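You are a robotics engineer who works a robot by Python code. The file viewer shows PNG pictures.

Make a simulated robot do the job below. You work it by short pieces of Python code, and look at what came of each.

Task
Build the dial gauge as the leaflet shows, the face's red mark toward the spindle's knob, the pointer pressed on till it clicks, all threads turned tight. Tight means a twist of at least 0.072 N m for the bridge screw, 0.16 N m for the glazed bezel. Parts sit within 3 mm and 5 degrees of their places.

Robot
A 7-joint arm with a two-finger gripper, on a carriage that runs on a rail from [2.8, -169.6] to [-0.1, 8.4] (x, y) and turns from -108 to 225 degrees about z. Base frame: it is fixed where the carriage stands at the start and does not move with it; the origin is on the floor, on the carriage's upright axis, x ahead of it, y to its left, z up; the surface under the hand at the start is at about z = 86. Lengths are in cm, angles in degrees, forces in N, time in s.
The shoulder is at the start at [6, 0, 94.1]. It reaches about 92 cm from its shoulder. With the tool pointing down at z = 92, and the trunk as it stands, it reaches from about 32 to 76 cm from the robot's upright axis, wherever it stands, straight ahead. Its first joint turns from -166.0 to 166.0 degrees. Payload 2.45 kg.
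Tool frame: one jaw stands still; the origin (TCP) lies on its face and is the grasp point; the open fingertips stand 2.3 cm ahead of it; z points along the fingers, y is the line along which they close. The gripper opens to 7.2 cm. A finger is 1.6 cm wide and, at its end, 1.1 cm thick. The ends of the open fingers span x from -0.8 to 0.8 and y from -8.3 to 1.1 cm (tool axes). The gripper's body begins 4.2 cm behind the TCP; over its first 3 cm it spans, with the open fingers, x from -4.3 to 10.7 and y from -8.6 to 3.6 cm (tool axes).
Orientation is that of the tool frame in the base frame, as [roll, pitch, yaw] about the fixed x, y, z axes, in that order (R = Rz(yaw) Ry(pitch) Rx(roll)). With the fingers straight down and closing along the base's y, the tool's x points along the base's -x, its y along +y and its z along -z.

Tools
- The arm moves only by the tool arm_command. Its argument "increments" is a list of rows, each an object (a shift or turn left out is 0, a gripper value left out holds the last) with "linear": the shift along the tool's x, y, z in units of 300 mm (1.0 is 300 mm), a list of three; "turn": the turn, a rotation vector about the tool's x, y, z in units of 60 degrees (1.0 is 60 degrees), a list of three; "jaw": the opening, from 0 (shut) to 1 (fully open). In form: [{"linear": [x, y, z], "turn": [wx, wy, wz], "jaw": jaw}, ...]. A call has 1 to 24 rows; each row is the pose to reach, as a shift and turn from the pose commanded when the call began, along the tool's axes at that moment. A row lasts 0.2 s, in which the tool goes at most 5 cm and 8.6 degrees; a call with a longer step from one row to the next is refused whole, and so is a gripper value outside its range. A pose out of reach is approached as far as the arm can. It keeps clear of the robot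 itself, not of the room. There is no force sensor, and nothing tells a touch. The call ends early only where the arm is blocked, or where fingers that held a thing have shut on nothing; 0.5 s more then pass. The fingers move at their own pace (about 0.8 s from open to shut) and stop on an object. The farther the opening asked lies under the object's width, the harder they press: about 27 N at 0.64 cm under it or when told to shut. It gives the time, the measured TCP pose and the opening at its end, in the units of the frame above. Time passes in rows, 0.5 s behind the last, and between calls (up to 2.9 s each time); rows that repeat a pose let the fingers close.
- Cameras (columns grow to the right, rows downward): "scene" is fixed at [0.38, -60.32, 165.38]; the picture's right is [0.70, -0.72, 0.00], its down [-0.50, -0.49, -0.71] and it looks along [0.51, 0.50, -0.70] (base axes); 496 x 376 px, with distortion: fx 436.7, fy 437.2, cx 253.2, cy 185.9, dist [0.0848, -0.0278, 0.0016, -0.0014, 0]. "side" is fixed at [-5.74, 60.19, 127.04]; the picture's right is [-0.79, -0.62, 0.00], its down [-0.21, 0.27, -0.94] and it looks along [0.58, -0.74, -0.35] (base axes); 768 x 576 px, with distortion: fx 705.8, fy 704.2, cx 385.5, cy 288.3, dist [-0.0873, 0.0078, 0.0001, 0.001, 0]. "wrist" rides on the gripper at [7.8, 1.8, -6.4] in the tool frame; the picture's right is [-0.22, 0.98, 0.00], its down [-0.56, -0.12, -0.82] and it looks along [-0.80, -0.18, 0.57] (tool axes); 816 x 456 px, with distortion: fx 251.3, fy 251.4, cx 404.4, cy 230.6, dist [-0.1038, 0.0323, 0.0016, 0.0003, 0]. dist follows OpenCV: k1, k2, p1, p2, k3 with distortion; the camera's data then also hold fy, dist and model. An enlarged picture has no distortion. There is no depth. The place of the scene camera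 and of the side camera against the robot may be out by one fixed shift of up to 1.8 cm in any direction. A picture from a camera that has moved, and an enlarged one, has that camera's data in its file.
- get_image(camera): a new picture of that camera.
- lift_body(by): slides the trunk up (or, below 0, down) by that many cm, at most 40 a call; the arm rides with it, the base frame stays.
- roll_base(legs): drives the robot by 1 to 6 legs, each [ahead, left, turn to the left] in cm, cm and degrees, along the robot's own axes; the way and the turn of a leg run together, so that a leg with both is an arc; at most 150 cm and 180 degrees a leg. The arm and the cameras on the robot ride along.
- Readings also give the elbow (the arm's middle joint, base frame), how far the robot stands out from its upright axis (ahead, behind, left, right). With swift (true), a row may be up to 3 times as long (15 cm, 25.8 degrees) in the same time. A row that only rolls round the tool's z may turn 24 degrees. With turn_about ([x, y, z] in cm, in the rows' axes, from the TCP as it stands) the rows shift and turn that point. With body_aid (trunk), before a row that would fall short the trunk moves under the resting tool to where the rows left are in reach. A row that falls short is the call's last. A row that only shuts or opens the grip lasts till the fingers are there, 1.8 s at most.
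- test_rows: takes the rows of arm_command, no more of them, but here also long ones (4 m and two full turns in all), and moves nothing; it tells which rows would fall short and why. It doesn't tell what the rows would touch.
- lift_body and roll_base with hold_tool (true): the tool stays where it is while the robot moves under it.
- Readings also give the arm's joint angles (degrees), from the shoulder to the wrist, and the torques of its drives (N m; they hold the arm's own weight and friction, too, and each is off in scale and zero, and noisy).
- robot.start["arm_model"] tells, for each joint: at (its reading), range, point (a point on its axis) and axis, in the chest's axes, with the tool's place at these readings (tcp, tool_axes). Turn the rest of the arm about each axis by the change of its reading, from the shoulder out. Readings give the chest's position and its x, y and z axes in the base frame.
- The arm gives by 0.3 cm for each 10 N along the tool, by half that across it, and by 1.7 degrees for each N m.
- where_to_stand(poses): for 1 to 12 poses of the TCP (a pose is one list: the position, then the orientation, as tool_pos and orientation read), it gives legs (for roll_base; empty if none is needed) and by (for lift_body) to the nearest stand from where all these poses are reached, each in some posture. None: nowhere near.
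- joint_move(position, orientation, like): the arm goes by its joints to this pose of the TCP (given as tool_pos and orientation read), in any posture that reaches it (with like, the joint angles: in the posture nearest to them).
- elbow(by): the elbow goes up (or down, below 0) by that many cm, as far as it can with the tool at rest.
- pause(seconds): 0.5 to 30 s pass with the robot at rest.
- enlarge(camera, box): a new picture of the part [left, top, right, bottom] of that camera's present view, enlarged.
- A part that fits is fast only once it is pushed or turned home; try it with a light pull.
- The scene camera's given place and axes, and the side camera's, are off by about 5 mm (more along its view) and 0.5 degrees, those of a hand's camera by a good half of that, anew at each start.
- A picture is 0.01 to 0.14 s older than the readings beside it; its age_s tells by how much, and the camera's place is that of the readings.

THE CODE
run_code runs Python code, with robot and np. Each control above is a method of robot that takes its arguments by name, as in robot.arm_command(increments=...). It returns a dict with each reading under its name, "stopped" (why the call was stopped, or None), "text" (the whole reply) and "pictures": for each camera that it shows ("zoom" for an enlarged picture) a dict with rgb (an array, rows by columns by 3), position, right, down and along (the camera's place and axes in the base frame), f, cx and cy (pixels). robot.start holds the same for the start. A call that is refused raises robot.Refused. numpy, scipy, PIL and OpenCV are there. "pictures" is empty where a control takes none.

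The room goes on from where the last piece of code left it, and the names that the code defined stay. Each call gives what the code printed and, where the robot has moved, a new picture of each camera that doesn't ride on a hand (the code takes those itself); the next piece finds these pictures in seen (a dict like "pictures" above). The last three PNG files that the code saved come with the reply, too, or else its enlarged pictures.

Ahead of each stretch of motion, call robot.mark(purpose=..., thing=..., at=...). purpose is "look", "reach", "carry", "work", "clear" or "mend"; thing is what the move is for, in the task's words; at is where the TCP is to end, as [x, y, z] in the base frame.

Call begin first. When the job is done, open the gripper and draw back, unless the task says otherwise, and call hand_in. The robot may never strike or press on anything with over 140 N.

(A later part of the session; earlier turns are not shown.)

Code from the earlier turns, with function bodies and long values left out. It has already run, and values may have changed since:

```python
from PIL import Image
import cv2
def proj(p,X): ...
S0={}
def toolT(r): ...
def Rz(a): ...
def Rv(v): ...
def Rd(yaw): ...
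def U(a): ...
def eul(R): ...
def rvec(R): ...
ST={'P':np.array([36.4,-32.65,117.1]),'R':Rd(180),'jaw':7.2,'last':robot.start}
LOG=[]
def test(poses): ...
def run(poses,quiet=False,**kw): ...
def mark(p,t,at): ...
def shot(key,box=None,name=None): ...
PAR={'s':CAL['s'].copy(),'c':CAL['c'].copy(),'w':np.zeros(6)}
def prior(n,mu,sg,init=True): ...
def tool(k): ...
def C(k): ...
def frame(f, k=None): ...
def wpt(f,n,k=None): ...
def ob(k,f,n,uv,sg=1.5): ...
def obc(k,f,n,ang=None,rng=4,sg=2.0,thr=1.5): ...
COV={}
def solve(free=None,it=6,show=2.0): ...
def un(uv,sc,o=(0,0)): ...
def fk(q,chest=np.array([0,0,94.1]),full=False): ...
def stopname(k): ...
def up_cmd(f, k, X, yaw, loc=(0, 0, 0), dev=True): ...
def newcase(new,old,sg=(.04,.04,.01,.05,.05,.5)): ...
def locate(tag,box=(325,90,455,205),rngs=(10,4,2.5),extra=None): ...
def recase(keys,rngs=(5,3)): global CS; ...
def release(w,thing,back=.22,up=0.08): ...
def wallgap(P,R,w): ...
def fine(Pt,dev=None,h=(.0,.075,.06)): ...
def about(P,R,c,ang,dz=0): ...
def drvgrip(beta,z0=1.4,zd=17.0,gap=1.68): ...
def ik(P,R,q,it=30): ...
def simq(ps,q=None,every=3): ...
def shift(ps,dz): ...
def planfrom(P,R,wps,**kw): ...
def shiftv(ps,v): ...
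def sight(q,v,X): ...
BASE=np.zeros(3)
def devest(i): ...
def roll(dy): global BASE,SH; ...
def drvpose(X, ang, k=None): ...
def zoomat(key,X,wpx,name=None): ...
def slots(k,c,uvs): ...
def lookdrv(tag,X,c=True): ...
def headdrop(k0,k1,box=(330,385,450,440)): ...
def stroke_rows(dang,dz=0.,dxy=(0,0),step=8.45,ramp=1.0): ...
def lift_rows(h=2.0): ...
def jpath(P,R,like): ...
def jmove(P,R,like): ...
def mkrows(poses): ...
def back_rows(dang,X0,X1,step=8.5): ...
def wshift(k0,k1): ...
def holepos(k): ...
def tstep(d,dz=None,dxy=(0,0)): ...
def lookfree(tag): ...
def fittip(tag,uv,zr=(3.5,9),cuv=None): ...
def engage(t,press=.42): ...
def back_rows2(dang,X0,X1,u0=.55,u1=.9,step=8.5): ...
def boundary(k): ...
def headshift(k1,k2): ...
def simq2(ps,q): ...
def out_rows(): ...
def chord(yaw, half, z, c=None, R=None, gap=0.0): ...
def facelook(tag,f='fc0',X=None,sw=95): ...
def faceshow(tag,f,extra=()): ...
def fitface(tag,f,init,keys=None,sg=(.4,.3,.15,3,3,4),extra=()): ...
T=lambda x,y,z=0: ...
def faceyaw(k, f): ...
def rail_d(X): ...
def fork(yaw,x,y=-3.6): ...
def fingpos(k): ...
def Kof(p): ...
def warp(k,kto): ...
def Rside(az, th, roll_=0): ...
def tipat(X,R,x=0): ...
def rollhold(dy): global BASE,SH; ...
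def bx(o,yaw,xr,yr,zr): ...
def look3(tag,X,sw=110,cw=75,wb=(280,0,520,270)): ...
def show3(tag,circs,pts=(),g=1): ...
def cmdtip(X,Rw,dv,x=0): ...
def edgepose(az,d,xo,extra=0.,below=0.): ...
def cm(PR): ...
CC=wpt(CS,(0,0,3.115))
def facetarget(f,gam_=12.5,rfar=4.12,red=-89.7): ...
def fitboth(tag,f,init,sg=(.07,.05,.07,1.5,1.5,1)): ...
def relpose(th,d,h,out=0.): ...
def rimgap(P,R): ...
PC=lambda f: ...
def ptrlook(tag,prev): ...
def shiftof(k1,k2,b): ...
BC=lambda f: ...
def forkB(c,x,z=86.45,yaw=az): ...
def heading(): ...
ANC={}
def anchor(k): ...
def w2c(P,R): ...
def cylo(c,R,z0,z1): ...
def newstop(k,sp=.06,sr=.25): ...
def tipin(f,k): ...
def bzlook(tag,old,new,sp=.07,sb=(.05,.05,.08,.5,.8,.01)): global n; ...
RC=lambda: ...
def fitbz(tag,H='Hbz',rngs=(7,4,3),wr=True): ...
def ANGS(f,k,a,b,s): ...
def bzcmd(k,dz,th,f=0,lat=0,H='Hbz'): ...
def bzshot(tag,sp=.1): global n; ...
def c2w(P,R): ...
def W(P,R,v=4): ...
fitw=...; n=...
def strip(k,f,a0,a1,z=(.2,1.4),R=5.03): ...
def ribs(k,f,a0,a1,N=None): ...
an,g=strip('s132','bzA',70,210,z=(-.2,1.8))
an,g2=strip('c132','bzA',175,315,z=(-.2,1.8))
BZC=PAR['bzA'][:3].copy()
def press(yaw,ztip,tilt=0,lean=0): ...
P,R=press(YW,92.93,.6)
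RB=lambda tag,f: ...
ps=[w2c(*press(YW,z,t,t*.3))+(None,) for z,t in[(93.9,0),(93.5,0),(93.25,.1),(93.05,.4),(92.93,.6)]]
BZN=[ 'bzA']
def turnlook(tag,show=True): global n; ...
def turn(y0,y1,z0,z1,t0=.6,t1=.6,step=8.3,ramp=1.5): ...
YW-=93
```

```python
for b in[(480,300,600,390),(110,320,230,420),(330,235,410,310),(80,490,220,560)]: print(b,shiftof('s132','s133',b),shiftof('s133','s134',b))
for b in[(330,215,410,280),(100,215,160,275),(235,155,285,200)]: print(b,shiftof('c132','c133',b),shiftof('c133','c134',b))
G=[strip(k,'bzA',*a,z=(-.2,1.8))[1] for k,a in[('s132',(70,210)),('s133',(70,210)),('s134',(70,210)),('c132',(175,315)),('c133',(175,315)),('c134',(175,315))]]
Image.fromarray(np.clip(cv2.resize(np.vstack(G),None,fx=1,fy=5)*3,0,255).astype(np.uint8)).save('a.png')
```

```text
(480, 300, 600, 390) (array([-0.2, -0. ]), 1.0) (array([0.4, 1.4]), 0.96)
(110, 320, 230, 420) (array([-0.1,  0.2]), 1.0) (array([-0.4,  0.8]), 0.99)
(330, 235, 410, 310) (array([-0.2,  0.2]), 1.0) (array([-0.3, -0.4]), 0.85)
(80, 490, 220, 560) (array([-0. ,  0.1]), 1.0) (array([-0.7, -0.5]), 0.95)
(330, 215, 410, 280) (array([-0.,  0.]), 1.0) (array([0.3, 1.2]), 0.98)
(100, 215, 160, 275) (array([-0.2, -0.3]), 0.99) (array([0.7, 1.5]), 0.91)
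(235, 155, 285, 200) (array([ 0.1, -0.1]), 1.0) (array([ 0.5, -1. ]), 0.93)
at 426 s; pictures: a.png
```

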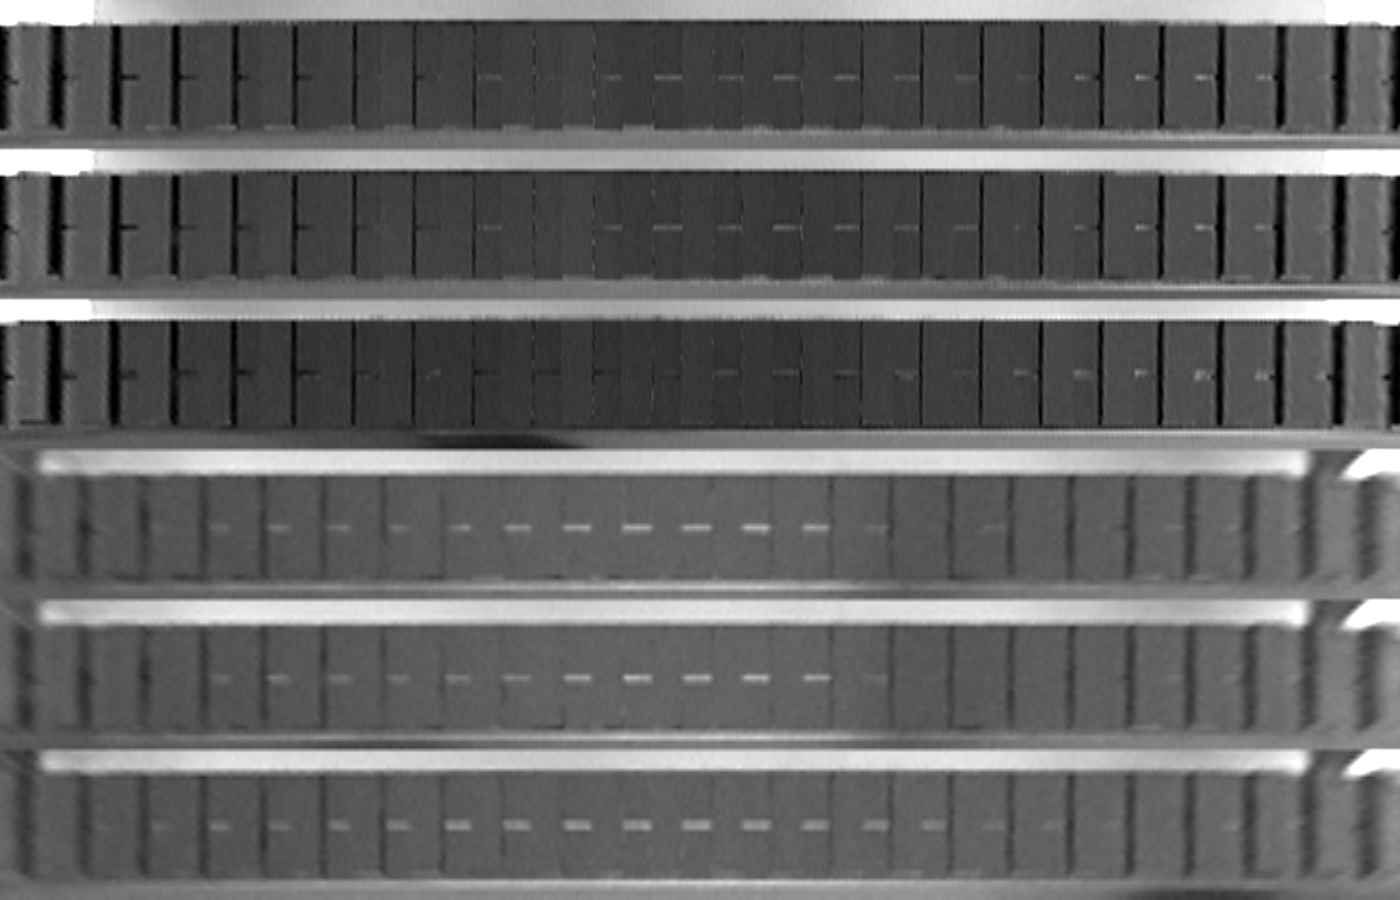

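```python
ps=turn(YW,YW-178,92.87,92.80,ramp=1.5); print(len(ps),test(ps),ST['last']["joints allow a turn about the tool's z of"]); simq([(P-BASE,R,j) for P,R,j in ps],every=8)
mark('work','glazed bezel',press(YW-178,92.8)[0])
r=run(ps); YW-=178
turnlook('135')
for b in[(480,300,600,390),(110,320,230,420),(80,490,220,560)]: print(b,shiftof('s134','s135',b))
```

```text
23 every row is in reach [300.0, -200.0]
0 [42.3 27.9 95.2] [-61.  24. -31. 108.  -2.  62. -18.]
8 [46.2 27.3 95.2] [-68.  31. -48. 102.   8.  68.  32.]
16 [47.1 23.5 95.1] [-75.  40. -68. 105.  19.  76.  79.]
22 [45.4 21.5 95.1] [-81.  47. -82. 109.  25.  84. 109.]
cmd [45.728 15.742 95.138] err [-0.878  1.158  0.382] [0.916 0.402 1.247] w 7.19 q [-80.8, 46.8, -82.5, 109.3, 24.8, 85.2, 108.0] tq [-0.14, -16.92, -7.44, -6.44, -0.32, -0.84, 0.38] n 23
bzT135 [43.067 20.002 91.559 -0.088  0.031  0.3  ]
dev [-1.026  1.075  0.381  0.755  0.121  0.374] mid [-0.111 -0.047  0.049] tips 0.06010999153050989 0.03814044129396166
ribs ((np.float64(0.26), np.float64(0.82)), (np.float64(2.49), np.float64(0.96)), (np.float64(3.16), np.float64(0.84)))
(480, 300, 600, 390) (array([-5.4,  5.2]), 0.94)
(110, 320, 230, 420) (array([-1.7,  1.6]), 0.95)
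(80, 490, 220, 560) (array([-1.1, -0.8]), 0.94)
at 430 s; pictures: scene, side, a.png, b.png, c.png
```

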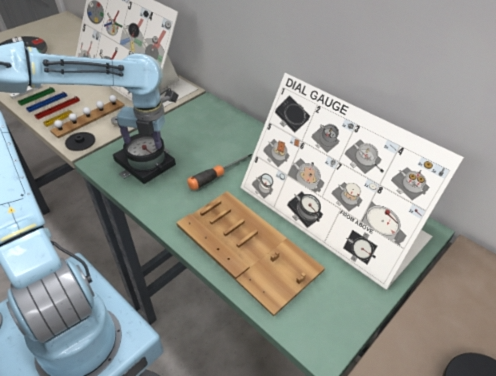

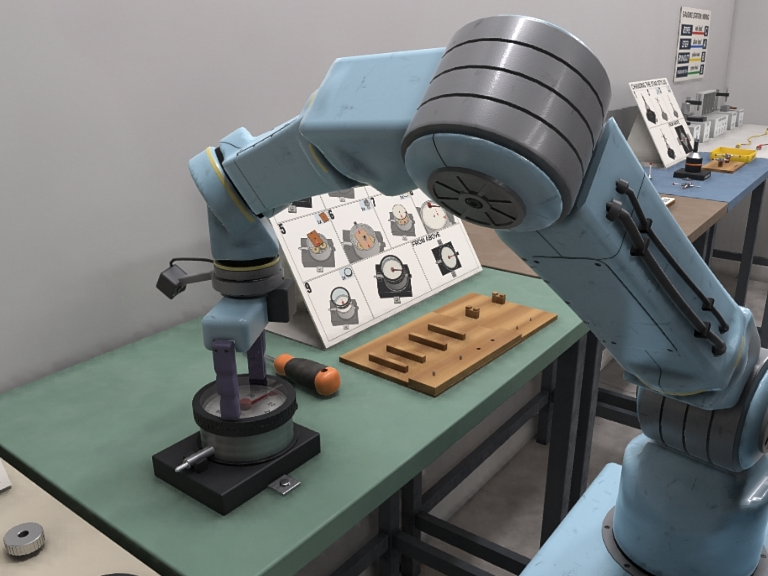

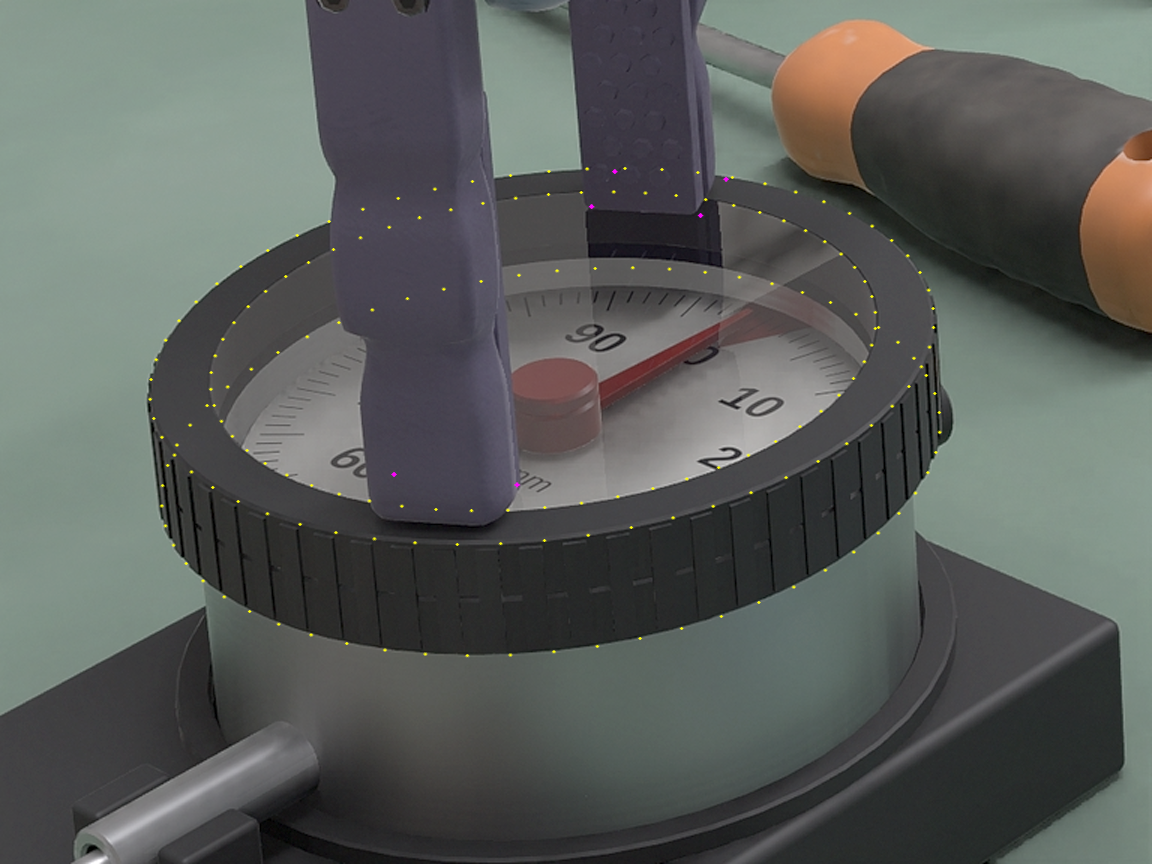

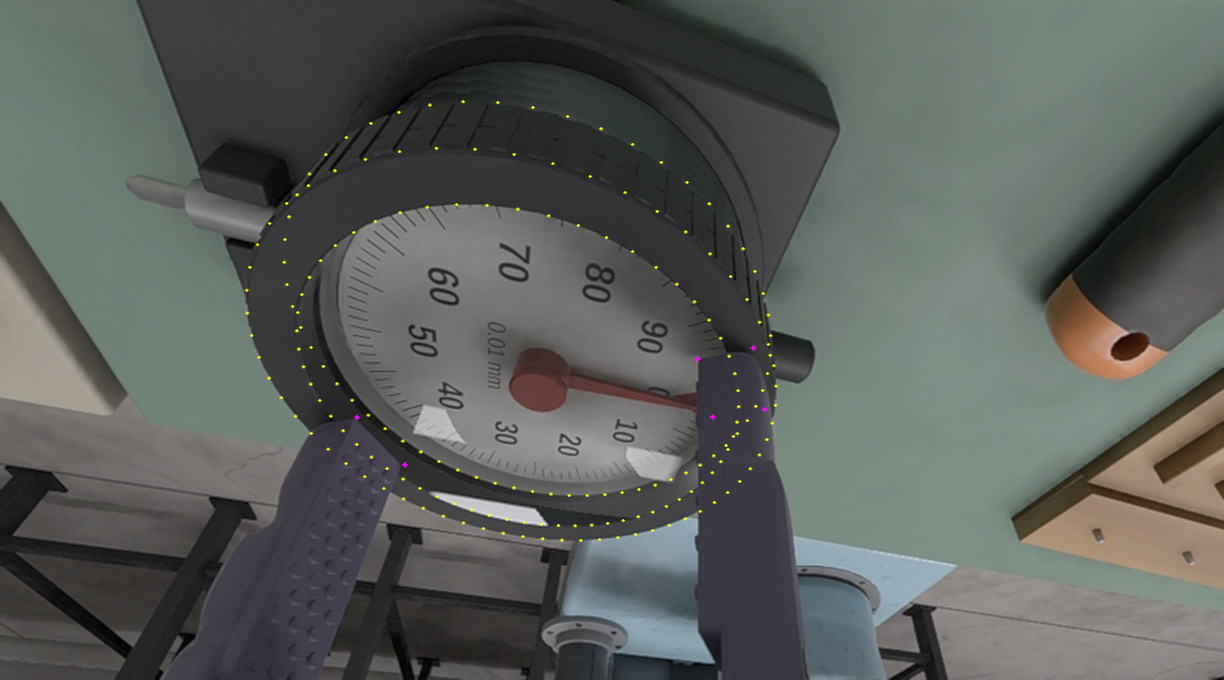

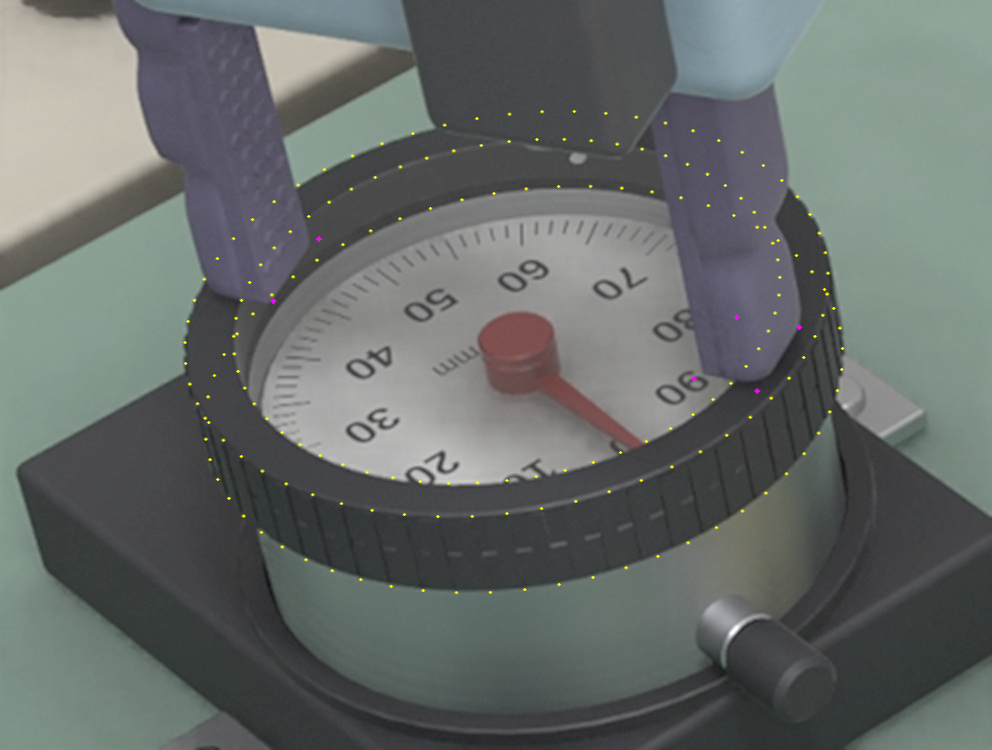

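```python
PT=np.array([0,-3.6,2.3])
def rowsabout(ps):
    rows=mkrows(ps)
    for d,(P,R,_) in zip(rows,ps): d['linear']=[float(x) for x in ST['R'].T@(P+R@PT-ST['P']-ST['R']@PT)/30]
    return rows
def runabout(ps):
    r=robot.arm_command(increments=rowsabout(ps),turn_about=[float(x) for x in PT])
    ST['P'],ST['R']=np.array(ps[-1][0]),np.array(ps[-1][1]); ST['last']=r; P,R=toolT(r); LOG.append((ST['P'].copy(),ST['R'].copy(),{k:v for k,v in r.items() if k!='pictures'}))
    print('cmd',ST['P'],'err',P-ST['P'],rvec(R@ST['R'].T),'q',r['joint angles'],'tq',r['joint torques'],'n',len(ps),r['clock'])
    if r['stopped'] or np.linalg.norm(rvec(R@ST['R'].T))>3: print(r['text']); raise RuntimeError('stopped')
    return r
def rewind(y0,y1,top,zp,t=.6,step=21):
    ps=[w2c(*press(y0,top+.15,.1))+(None,),w2c(*press(y0,top+.6,0))+(None,)]
    P,R,_=ps[-1]; c=P+R@PT; T=(y1-y0)/step; N=int(np.ceil(T+1.5))
    for i in range(1,N+1):
        s=np.clip(i-np.linspace(0,N-T,21),0,T).mean()/T; Ri=R@Rz(-(y1-y0)*s); ps.append((c-Ri@PT,Ri,None))
    return ps+[w2c(*press(y1,z,tt,tt*.3))+(None,) for z,tt in[(top+.3,0),(top-.05,.1),(zp,t)]]
top=PAR[BZN[-1]][2]+1.6
ps=rewind(YW,-60,top,92.81); print(len(ps))
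mark('work','glazed bezel',press(-60,92.81)[0])
r=runabout(ps); YW=-60
turnlook('136',show=False)
r=run(turn(YW,YW-186,92.81,92.73,ramp=1.5)); YW-=186
turnlook('137')
```

```text
20
Traceback (most recent call last):
  File "code229", line 21, in <module>
    r=runabout(ps); YW=-60
  File "code229", line 7, in runabout
    r=robot.arm_command(increments=rowsabout(ps),turn_about=[float(x) for x in PT])
Refused: row 4 steps farther than a row can; nothing moved
at 430 s; pictures: scene, side
```

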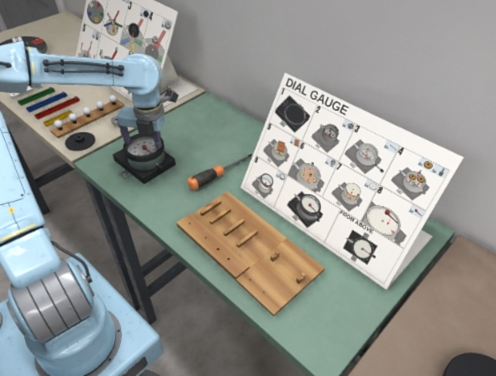

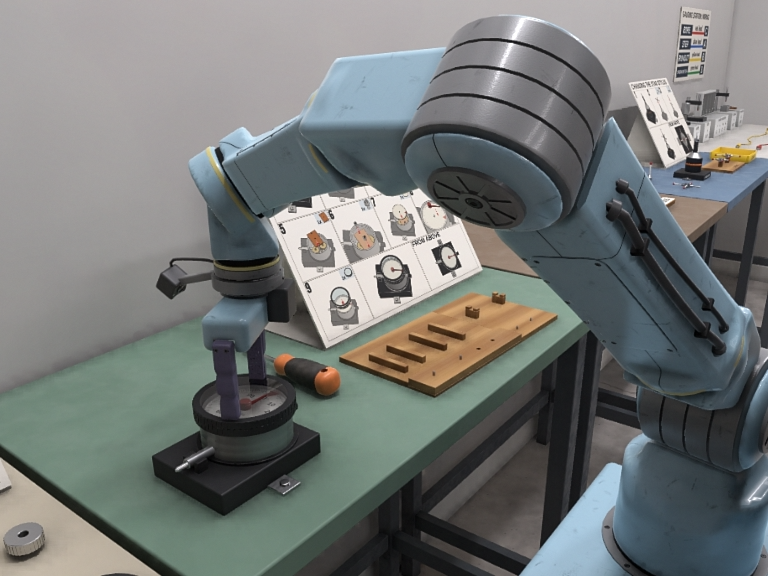

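```python
def rewind(y0,y1,top,zp,t=.6,step=21):
    ps=[w2c(*press(y0,top+.25,.1))+(None,),w2c(*press(y0+2,top+.8,0))+(None,)]
    Pa=ps[-1][0]; Pe,Re=w2c(*press(y1,top+.9,0))
    for s,a in[(.25,9),(.7,17),(1,25)]: ps.append((Pa+(Pe-Pa)*s,Re@Rz(y1-y0-a),None))
    rem=y1-y0-25; N=int(np.ceil((rem+step*.9)/step)); w=np.ones(N); w[0]=.7; w[-1]=.4; cs=np.cumsum(w)/w.sum()
    for s in cs: ps.append((Pe,Re@Rz(rem*(1-s)),None))
    return ps+[w2c(*press(y1,z,tt,tt*.3))+(None,) for z,tt in[(top+.45,0),(top,.1),(zp,t)]]
ps=rewind(YW,-60,top,92.81); print(len(ps)); simq([(P-BASE,R,j) for P,R,j in ps],every=5); print(np.round([d['turn'][2]*60 for d in mkrows(ps)]))
mark('work','glazed bezel',press(-60,92.81)[0])
r=run(ps); YW=-60
turnlook('136')
```

```text
21
0 [45.4 21.4 95.7] [-81.  47. -83. 109.  24.  85. 108.]
5 [40.6 22.9 96.4] [-89.  35. -78. 115.  19.  74.  85.]
10 [40.6 22.9 96.4] [-72.  20. -47. 115.   2.  62.   9.]
15 [40.6 22.9 96.4] [-53.  16. -23. 115.  -8.  59. -82.]
20 [40.6 22.9 95.2] [ -48.   17.  -18.  115.   -9.   58. -108.]
[   0.   -2.   -9.  -17.  -25.  -39.  -60.  -80. -100. -121. -141. -161. -182. -202. -222. -243. -263. -271. -271. -271. -271.]
cmd [40.926 17.178 95.158] err [-0.776  1.002  0.392] [ 0.447 -0.784  1.354] w 7.18 q [-47.9, 16.3, -16.9, 115.8, -9.5, 57.0, -107.1] tq [-1.53, -15.05, 1.39, -8.08, 0.0, -0.09, 0.26] n 21
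bzT136 [43.074 19.996 91.553 -0.113  0.092  0.3  ]
dev [-0.977  0.97   0.366  0.423 -0.599  0.335] mid [-0.011 -0.064  0.061] tips 0.07157395912818743 0.04987408895171086
ribs ((np.float64(5.82), np.float64(0.82)), (np.float64(2.02), np.float64(0.97)), (np.float64(2.18), np.float64(0.78)))
at 435 s; pictures: scene, side, a.png, b.png, c.png
```

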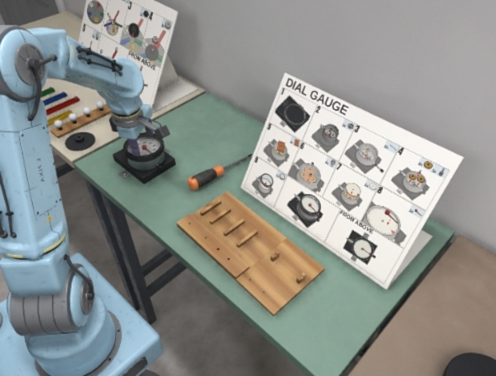

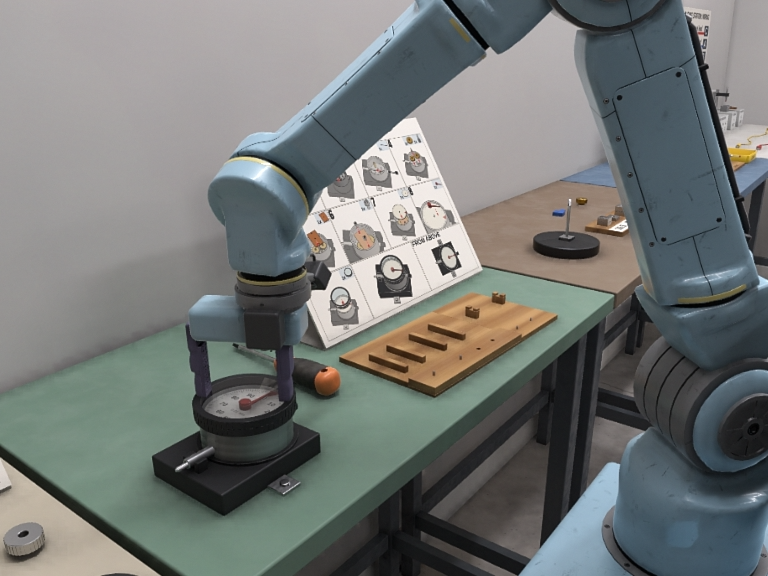

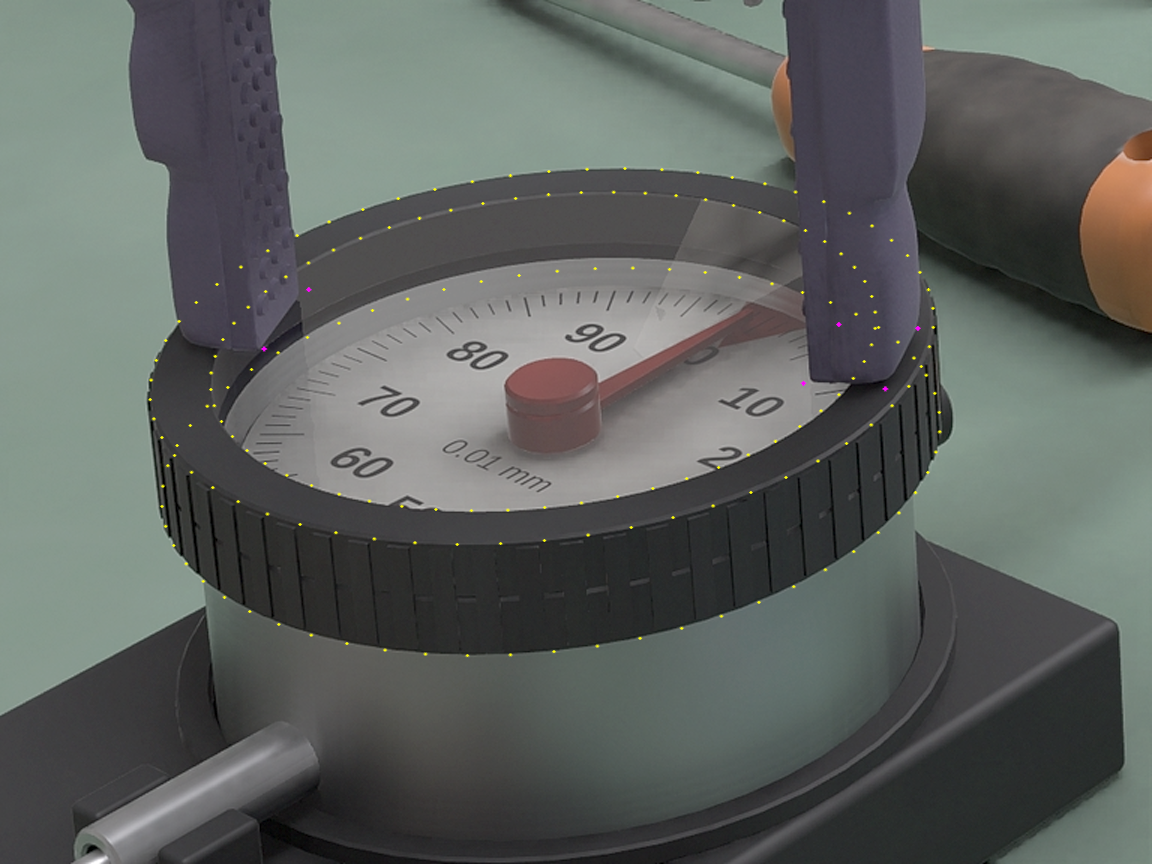

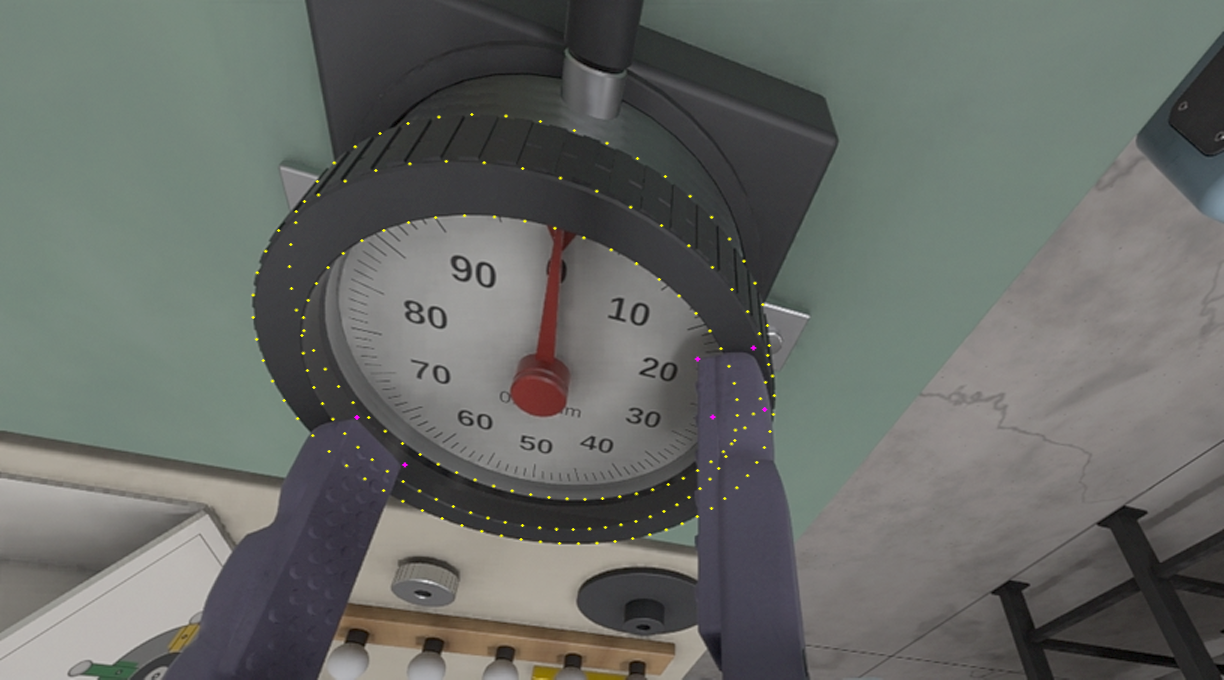

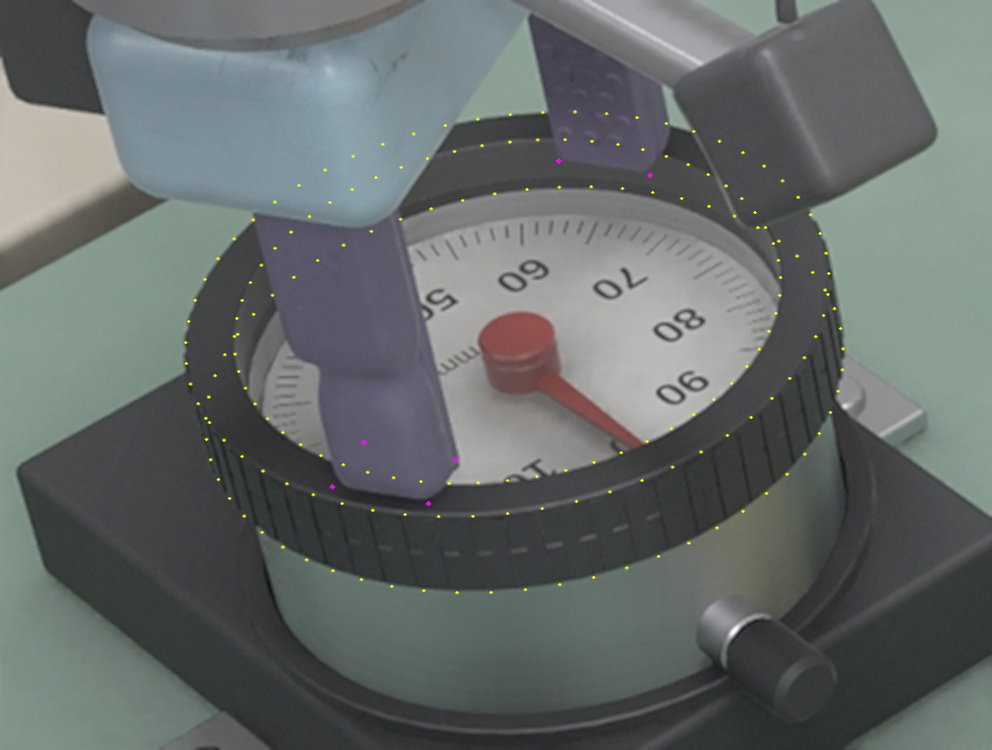

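```python
mark('work','glazed bezel',press(YW-280,92.69)[0])
r=run(turn(YW,YW-186,92.81,92.73,ramp=1.5)); YW-=186
turnlook('137',show=False)
dz=PAR[BZN[-2]][2]-PAR[BZN[-1]][2]; print('sank',dz)
if dz>.06:
    r=run(turn(YW,YW-94,92.73,92.69,ramp=1.5)); YW-=94
    turnlook('138')
else: show3('137',BC(BZN[-1]),g=.7)
```

```text
cmd [47.352 20.293 95.056] err [-0.932  1.027  0.314] [0.156 0.432 1.349] w 7.23 q [-74.7, 38.4, -63.7, 102.1, 16.8, 75.9, 43.0] tq [-0.7, -18.35, -3.4, -6.96, -0.02, 0.04, 0.32] n 24
bzT137 [43.081 19.995 91.481 -0.093  0.038  0.3  ]
dev [-1.042  0.984  0.339 -0.38   0.217  0.397] mid [-0.051 -0.209  0.016] tips 0.014663082533331817 0.017453975166432656
ribs ((np.float64(5.32), np.float64(0.79)), (np.float64(1.52), np.float64(1.01)), (np.float64(1.61), np.float64(0.83)))
sank 0.07180727233193807
cmd [45.213 15.52  95.03 ] err [-0.883  1.16   0.41 ] [ 0.941 -0.13   1.251] w 7.23 q [-82.3, 54.9, -91.1, 110.6, 28.0, 94.5, 106.3] tq [0.79, -19.18, -7.19, -6.61, -0.12, -0.7, 0.34] n 13
bzT138 [43.109 19.984 91.443 -0.071  0.036  0.3  ]
dev [-1.001  1.125  0.361  0.973  0.065  0.363] mid [-0.13   0.042  0.048] tips 0.04811327229485585 0.04805533193723477
ribs ((np.float64(2.93), np.float64(0.87)), (np.float64(5.19), np.float64(0.92)), (np.float64(5.22), np.float64(0.86)))
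at 443 s; pictures: scene, side, a.png, b.png, c.png
```

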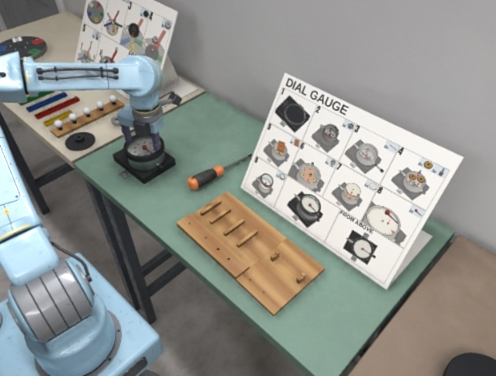

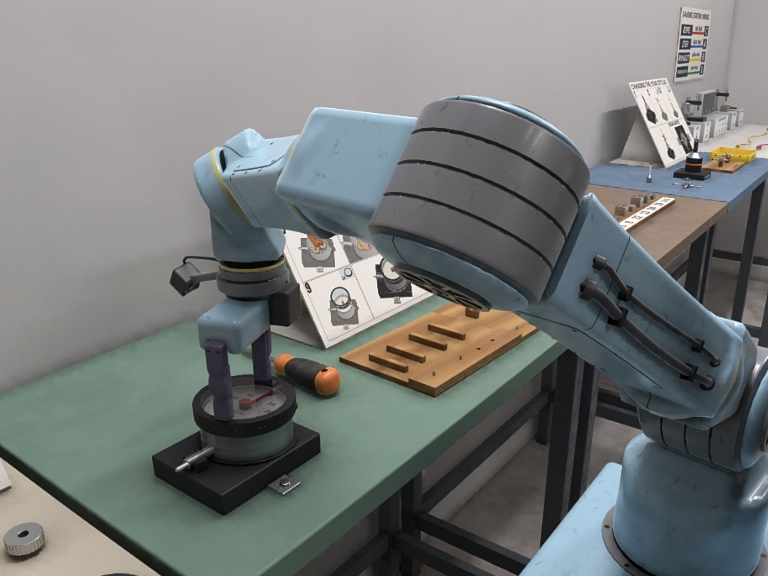

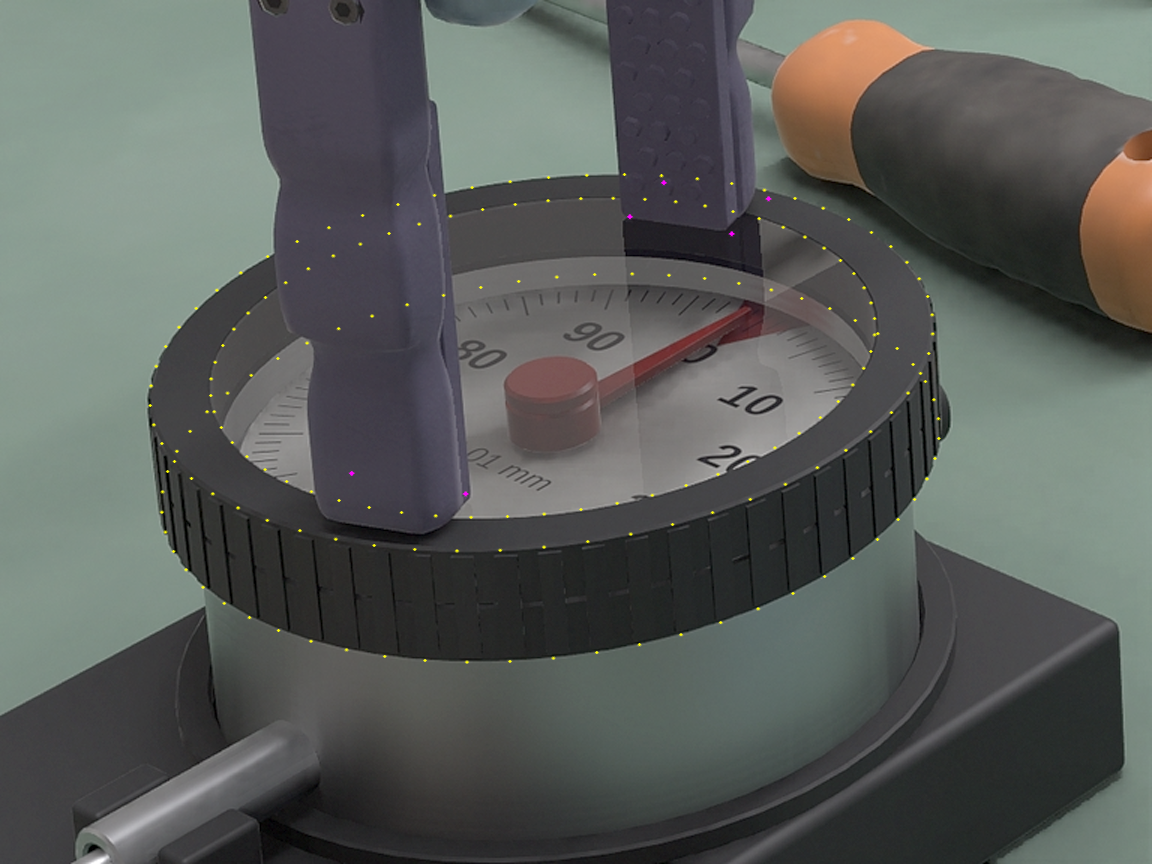

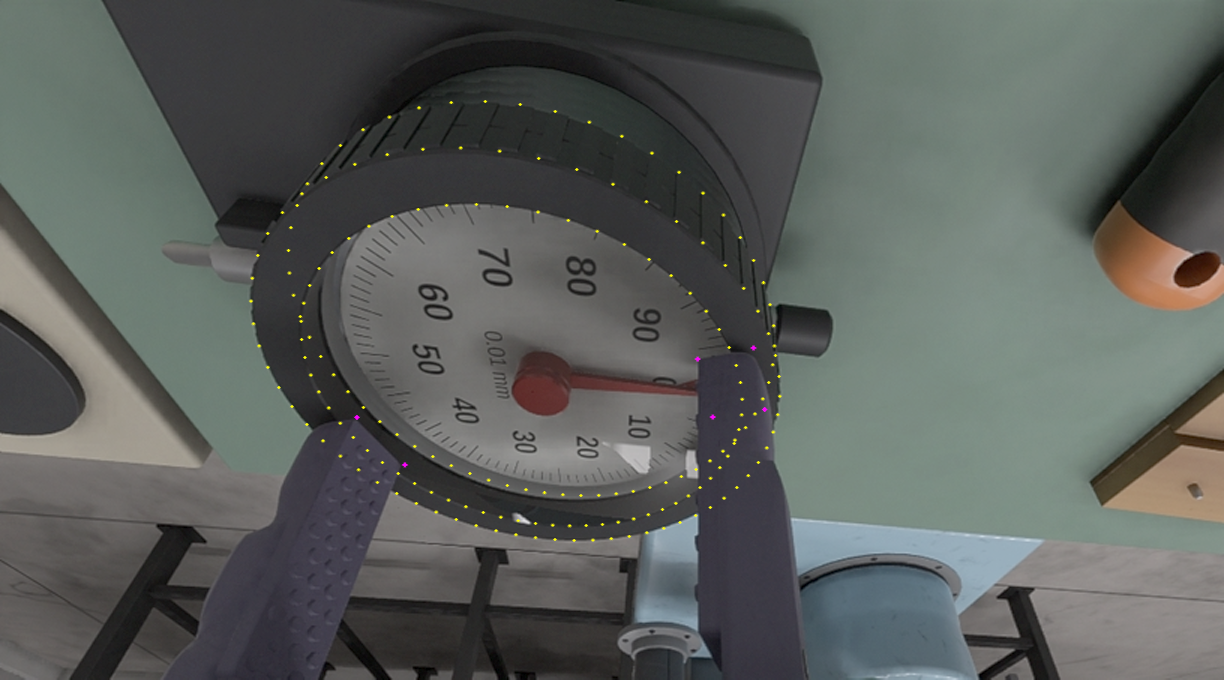

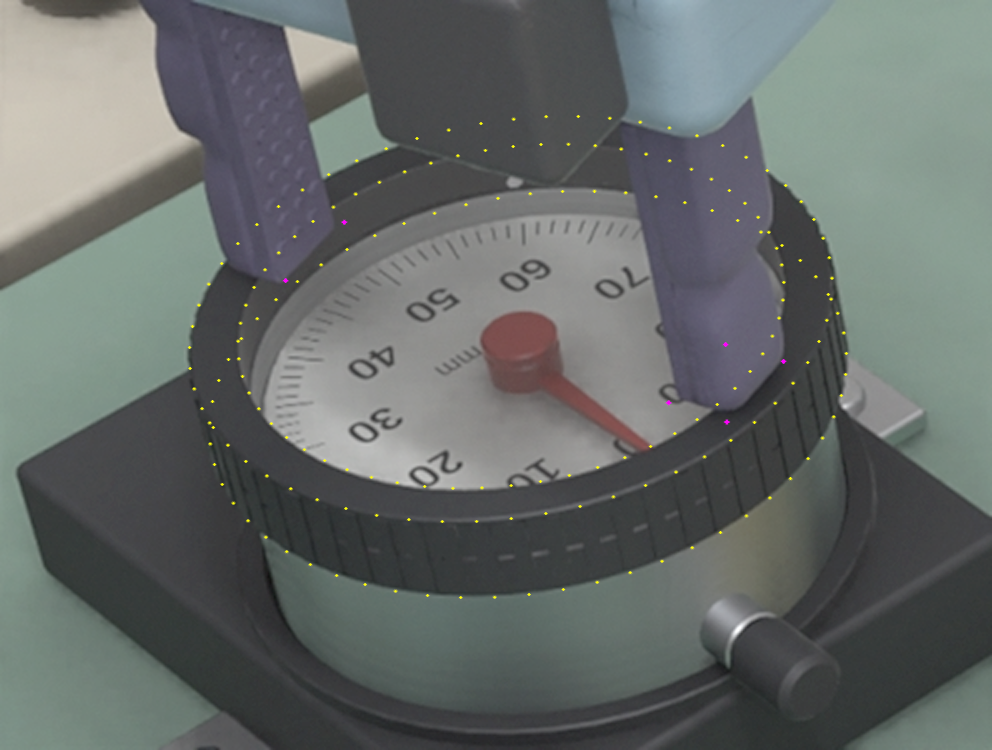

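```python
top=PAR[BZN[-1]][2]+1.6; BZC[:2]=[43.10,20.02]
ps=rewind(YW,-50,top,92.70); print(len(ps))
mark('work','glazed bezel',press(-50,92.70)[0])
r=run(ps); YW=-50
turnlook('139',show=False)
mark('work','glazed bezel',press(YW-146,92.64)[0])
r=run(turn(YW,YW-146,92.70,92.64,ramp=1.5)); YW-=146
turnlook('140')
```

```text
22
cmd [41.346 16.664 95.048] err [-0.786  1.026  0.422] [ 0.496 -0.692  1.054] w 7.15 q [-48.9, 16.7, -19.2, 115.6, -8.5, 57.1, -119.0] tq [-0.82, -16.31, 1.42, -9.59, -0.06, -0.19, 0.32] n 22
bzT139 [43.114 19.979 91.439 -0.124  0.123  0.3  ]
dev [-0.91   1.034  0.367  0.498 -0.472  0.336] mid [0.073 0.017 0.059] tips 0.07610524711266464 0.04259791326731488
ribs ((np.float64(2.14), np.float64(0.78)), (np.float64(4.4), np.float64(0.95)), (np.float64(4.52), np.float64(0.81)))
cmd [45.185 22.325 94.969] err [-1.015  1.135  0.361] [-0.133 -0.172  1.05 ] w 7.19 q [-74.5, 33.3, -55.2, 103.6, 11.8, 70.2, 4.5] tq [-1.46, -18.93, -2.97, -9.3, 0.15, -0.14, 0.26] n 20
bzT140 [43.111 19.982 91.38  -0.04   0.072  0.3  ]
dev [-1.034  0.98   0.363  0.089 -0.001  0.375] mid [ 0.048 -0.129  0.035] tips 0.051676493566191084 0.018144560863191828
ribs ((np.float64(3.9), np.float64(0.65)), (np.float64(5.99), np.float64(1.08)), (np.float64(0.17), np.float64(0.82)))
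at 452 s; pictures: scene, side, a.png, b.png, c.png
```

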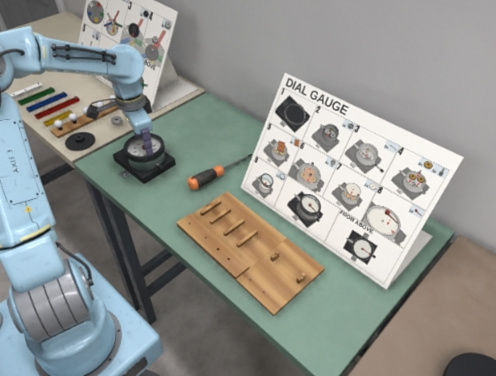

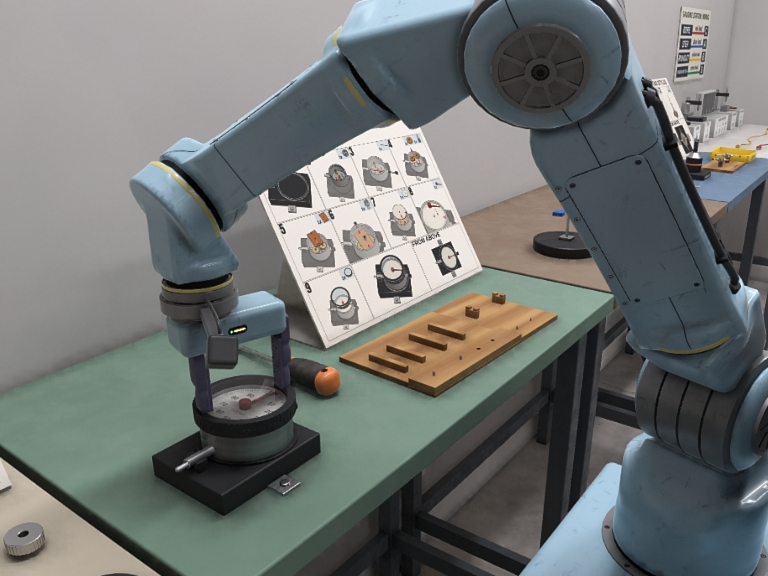

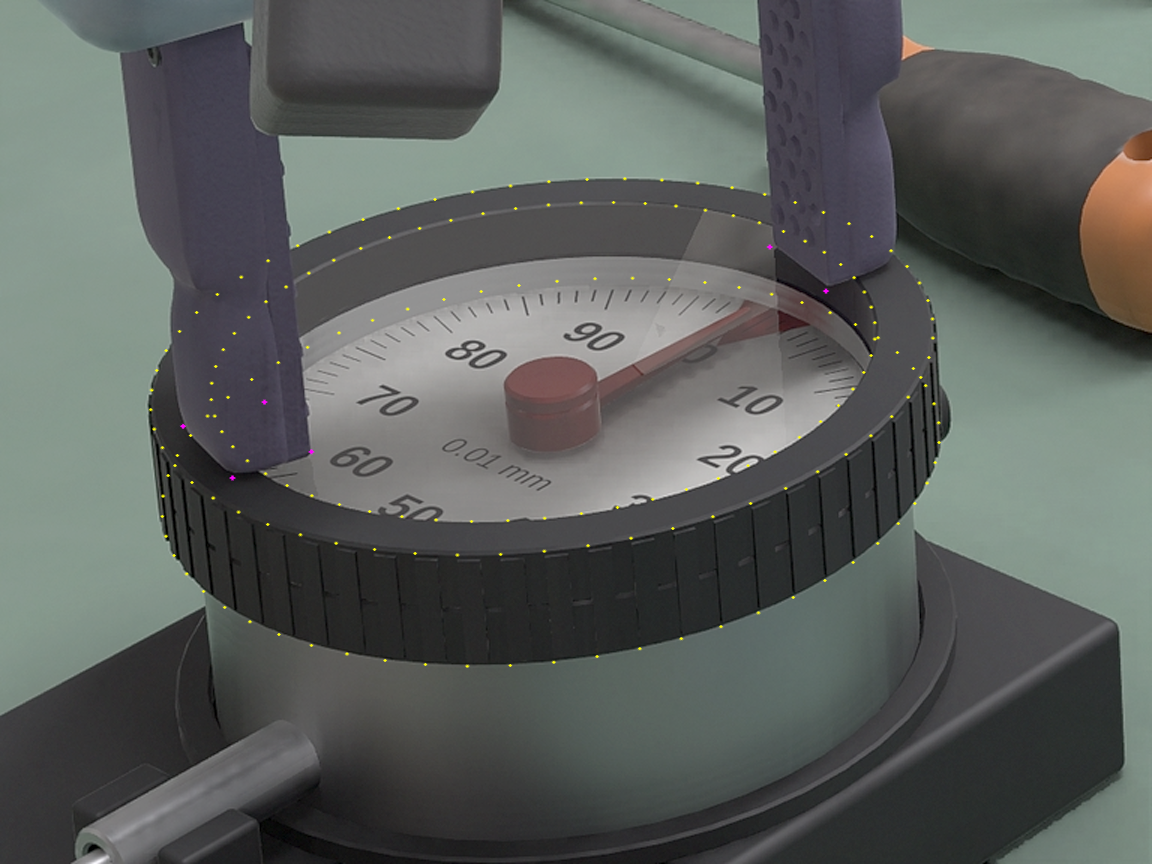

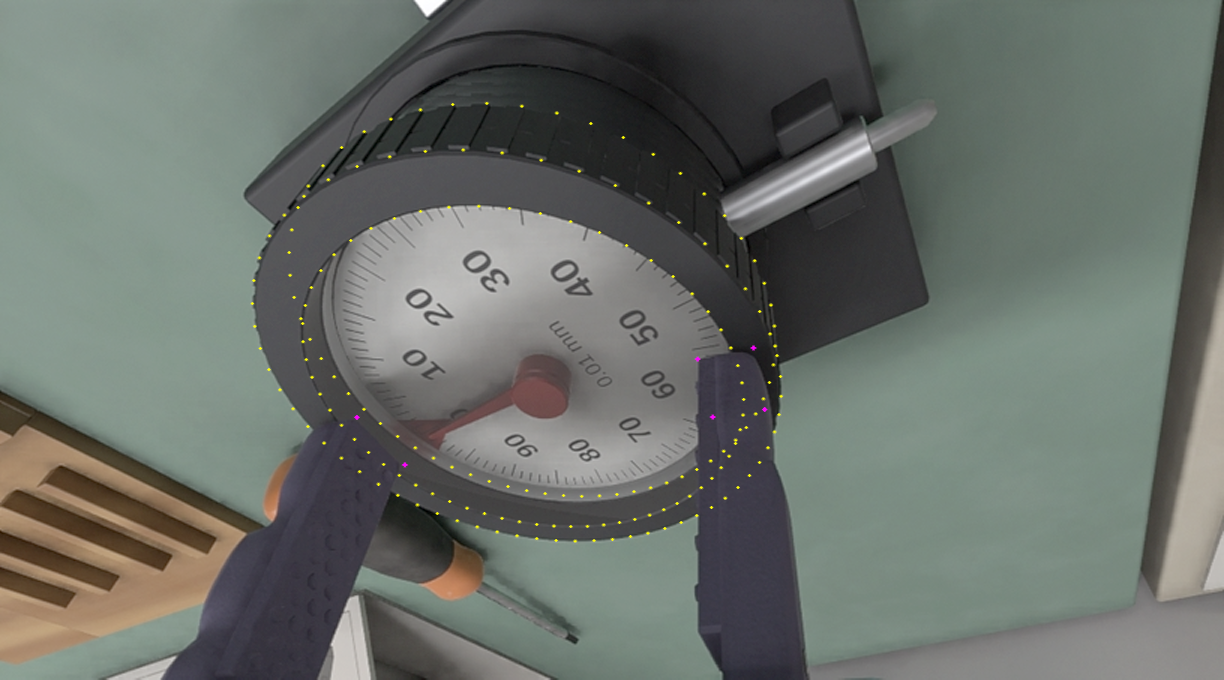

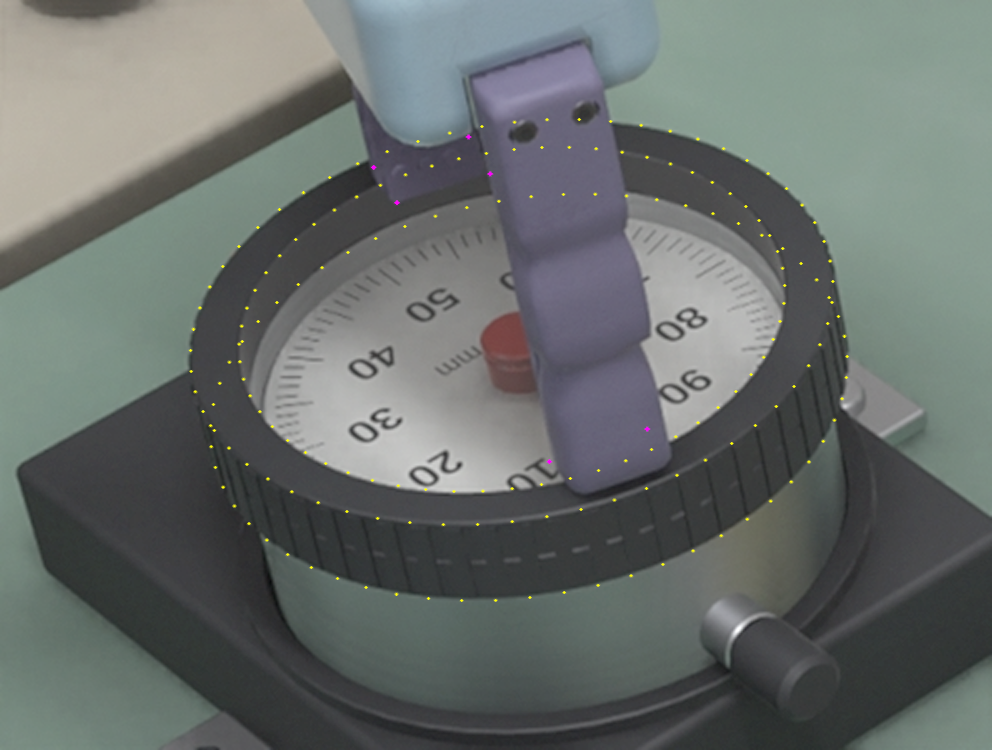

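```python
def tqs(m=4):
    return np.array([robot.get_image(camera='scene')['joint torques'] for _ in range(m)])
print(tqs()[:,6])
mark('work','glazed bezel',press(YW-45,92.62)[0])
r=run(turn(YW,YW-45,92.64,92.62,step=6,ramp=1.5)); YW-=45
turnlook('141'); print(tqs()[:,6])
```

```text
Traceback (most recent call last):
  File "code233", line 3, in <module>
    print(tqs()[:,6])
          ~~~^^
  File "code233", line 2, in tqs
    return np.array([robot.get_image(camera='scene')['joint torques'] for _ in range(m)])
                     ~~~~~~~~~~~~~~~~~~~~~~~~~~~~~~~^^^^^^^^^^^^^^^^^
KeyError: 'joint torques'
at 452 s; pictures: none, as the robot has not moved
```

```python
mark('work','glazed bezel',press(YW-45,92.62)[0])
r=run(turn(YW,YW-45,92.64,92.62,step=6,ramp=1.5)); YW-=45
turnlook('141')
```

```text
cmd [47.292 20.579 94.946] err [-1.012  1.051  0.424] [0.021 0.359 1.449] w 7.19 q [-76.5, 40.9, -67.4, 102.0, 19.1, 78.1, 34.8] tq [-0.52, -18.61, -4.88, -7.01, 0.12, -0.33, 0.47] n 9
bzT141 [43.104 19.983 91.369 -0.051 -0.001  0.3  ]
dev [-1.05   0.989  0.357 -0.132  0.118  0.394] mid [ 0.003 -0.174  0.026] tips 0.03421076926143485 0.017155887740457842
ribs ((np.float64(5.27), np.float64(0.76)), (np.float64(1.45), np.float64(0.97)), (np.float64(1.53), np.float64(0.83)))
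at 454 s; pictures: scene, side, a.png, b.png, c.png
```

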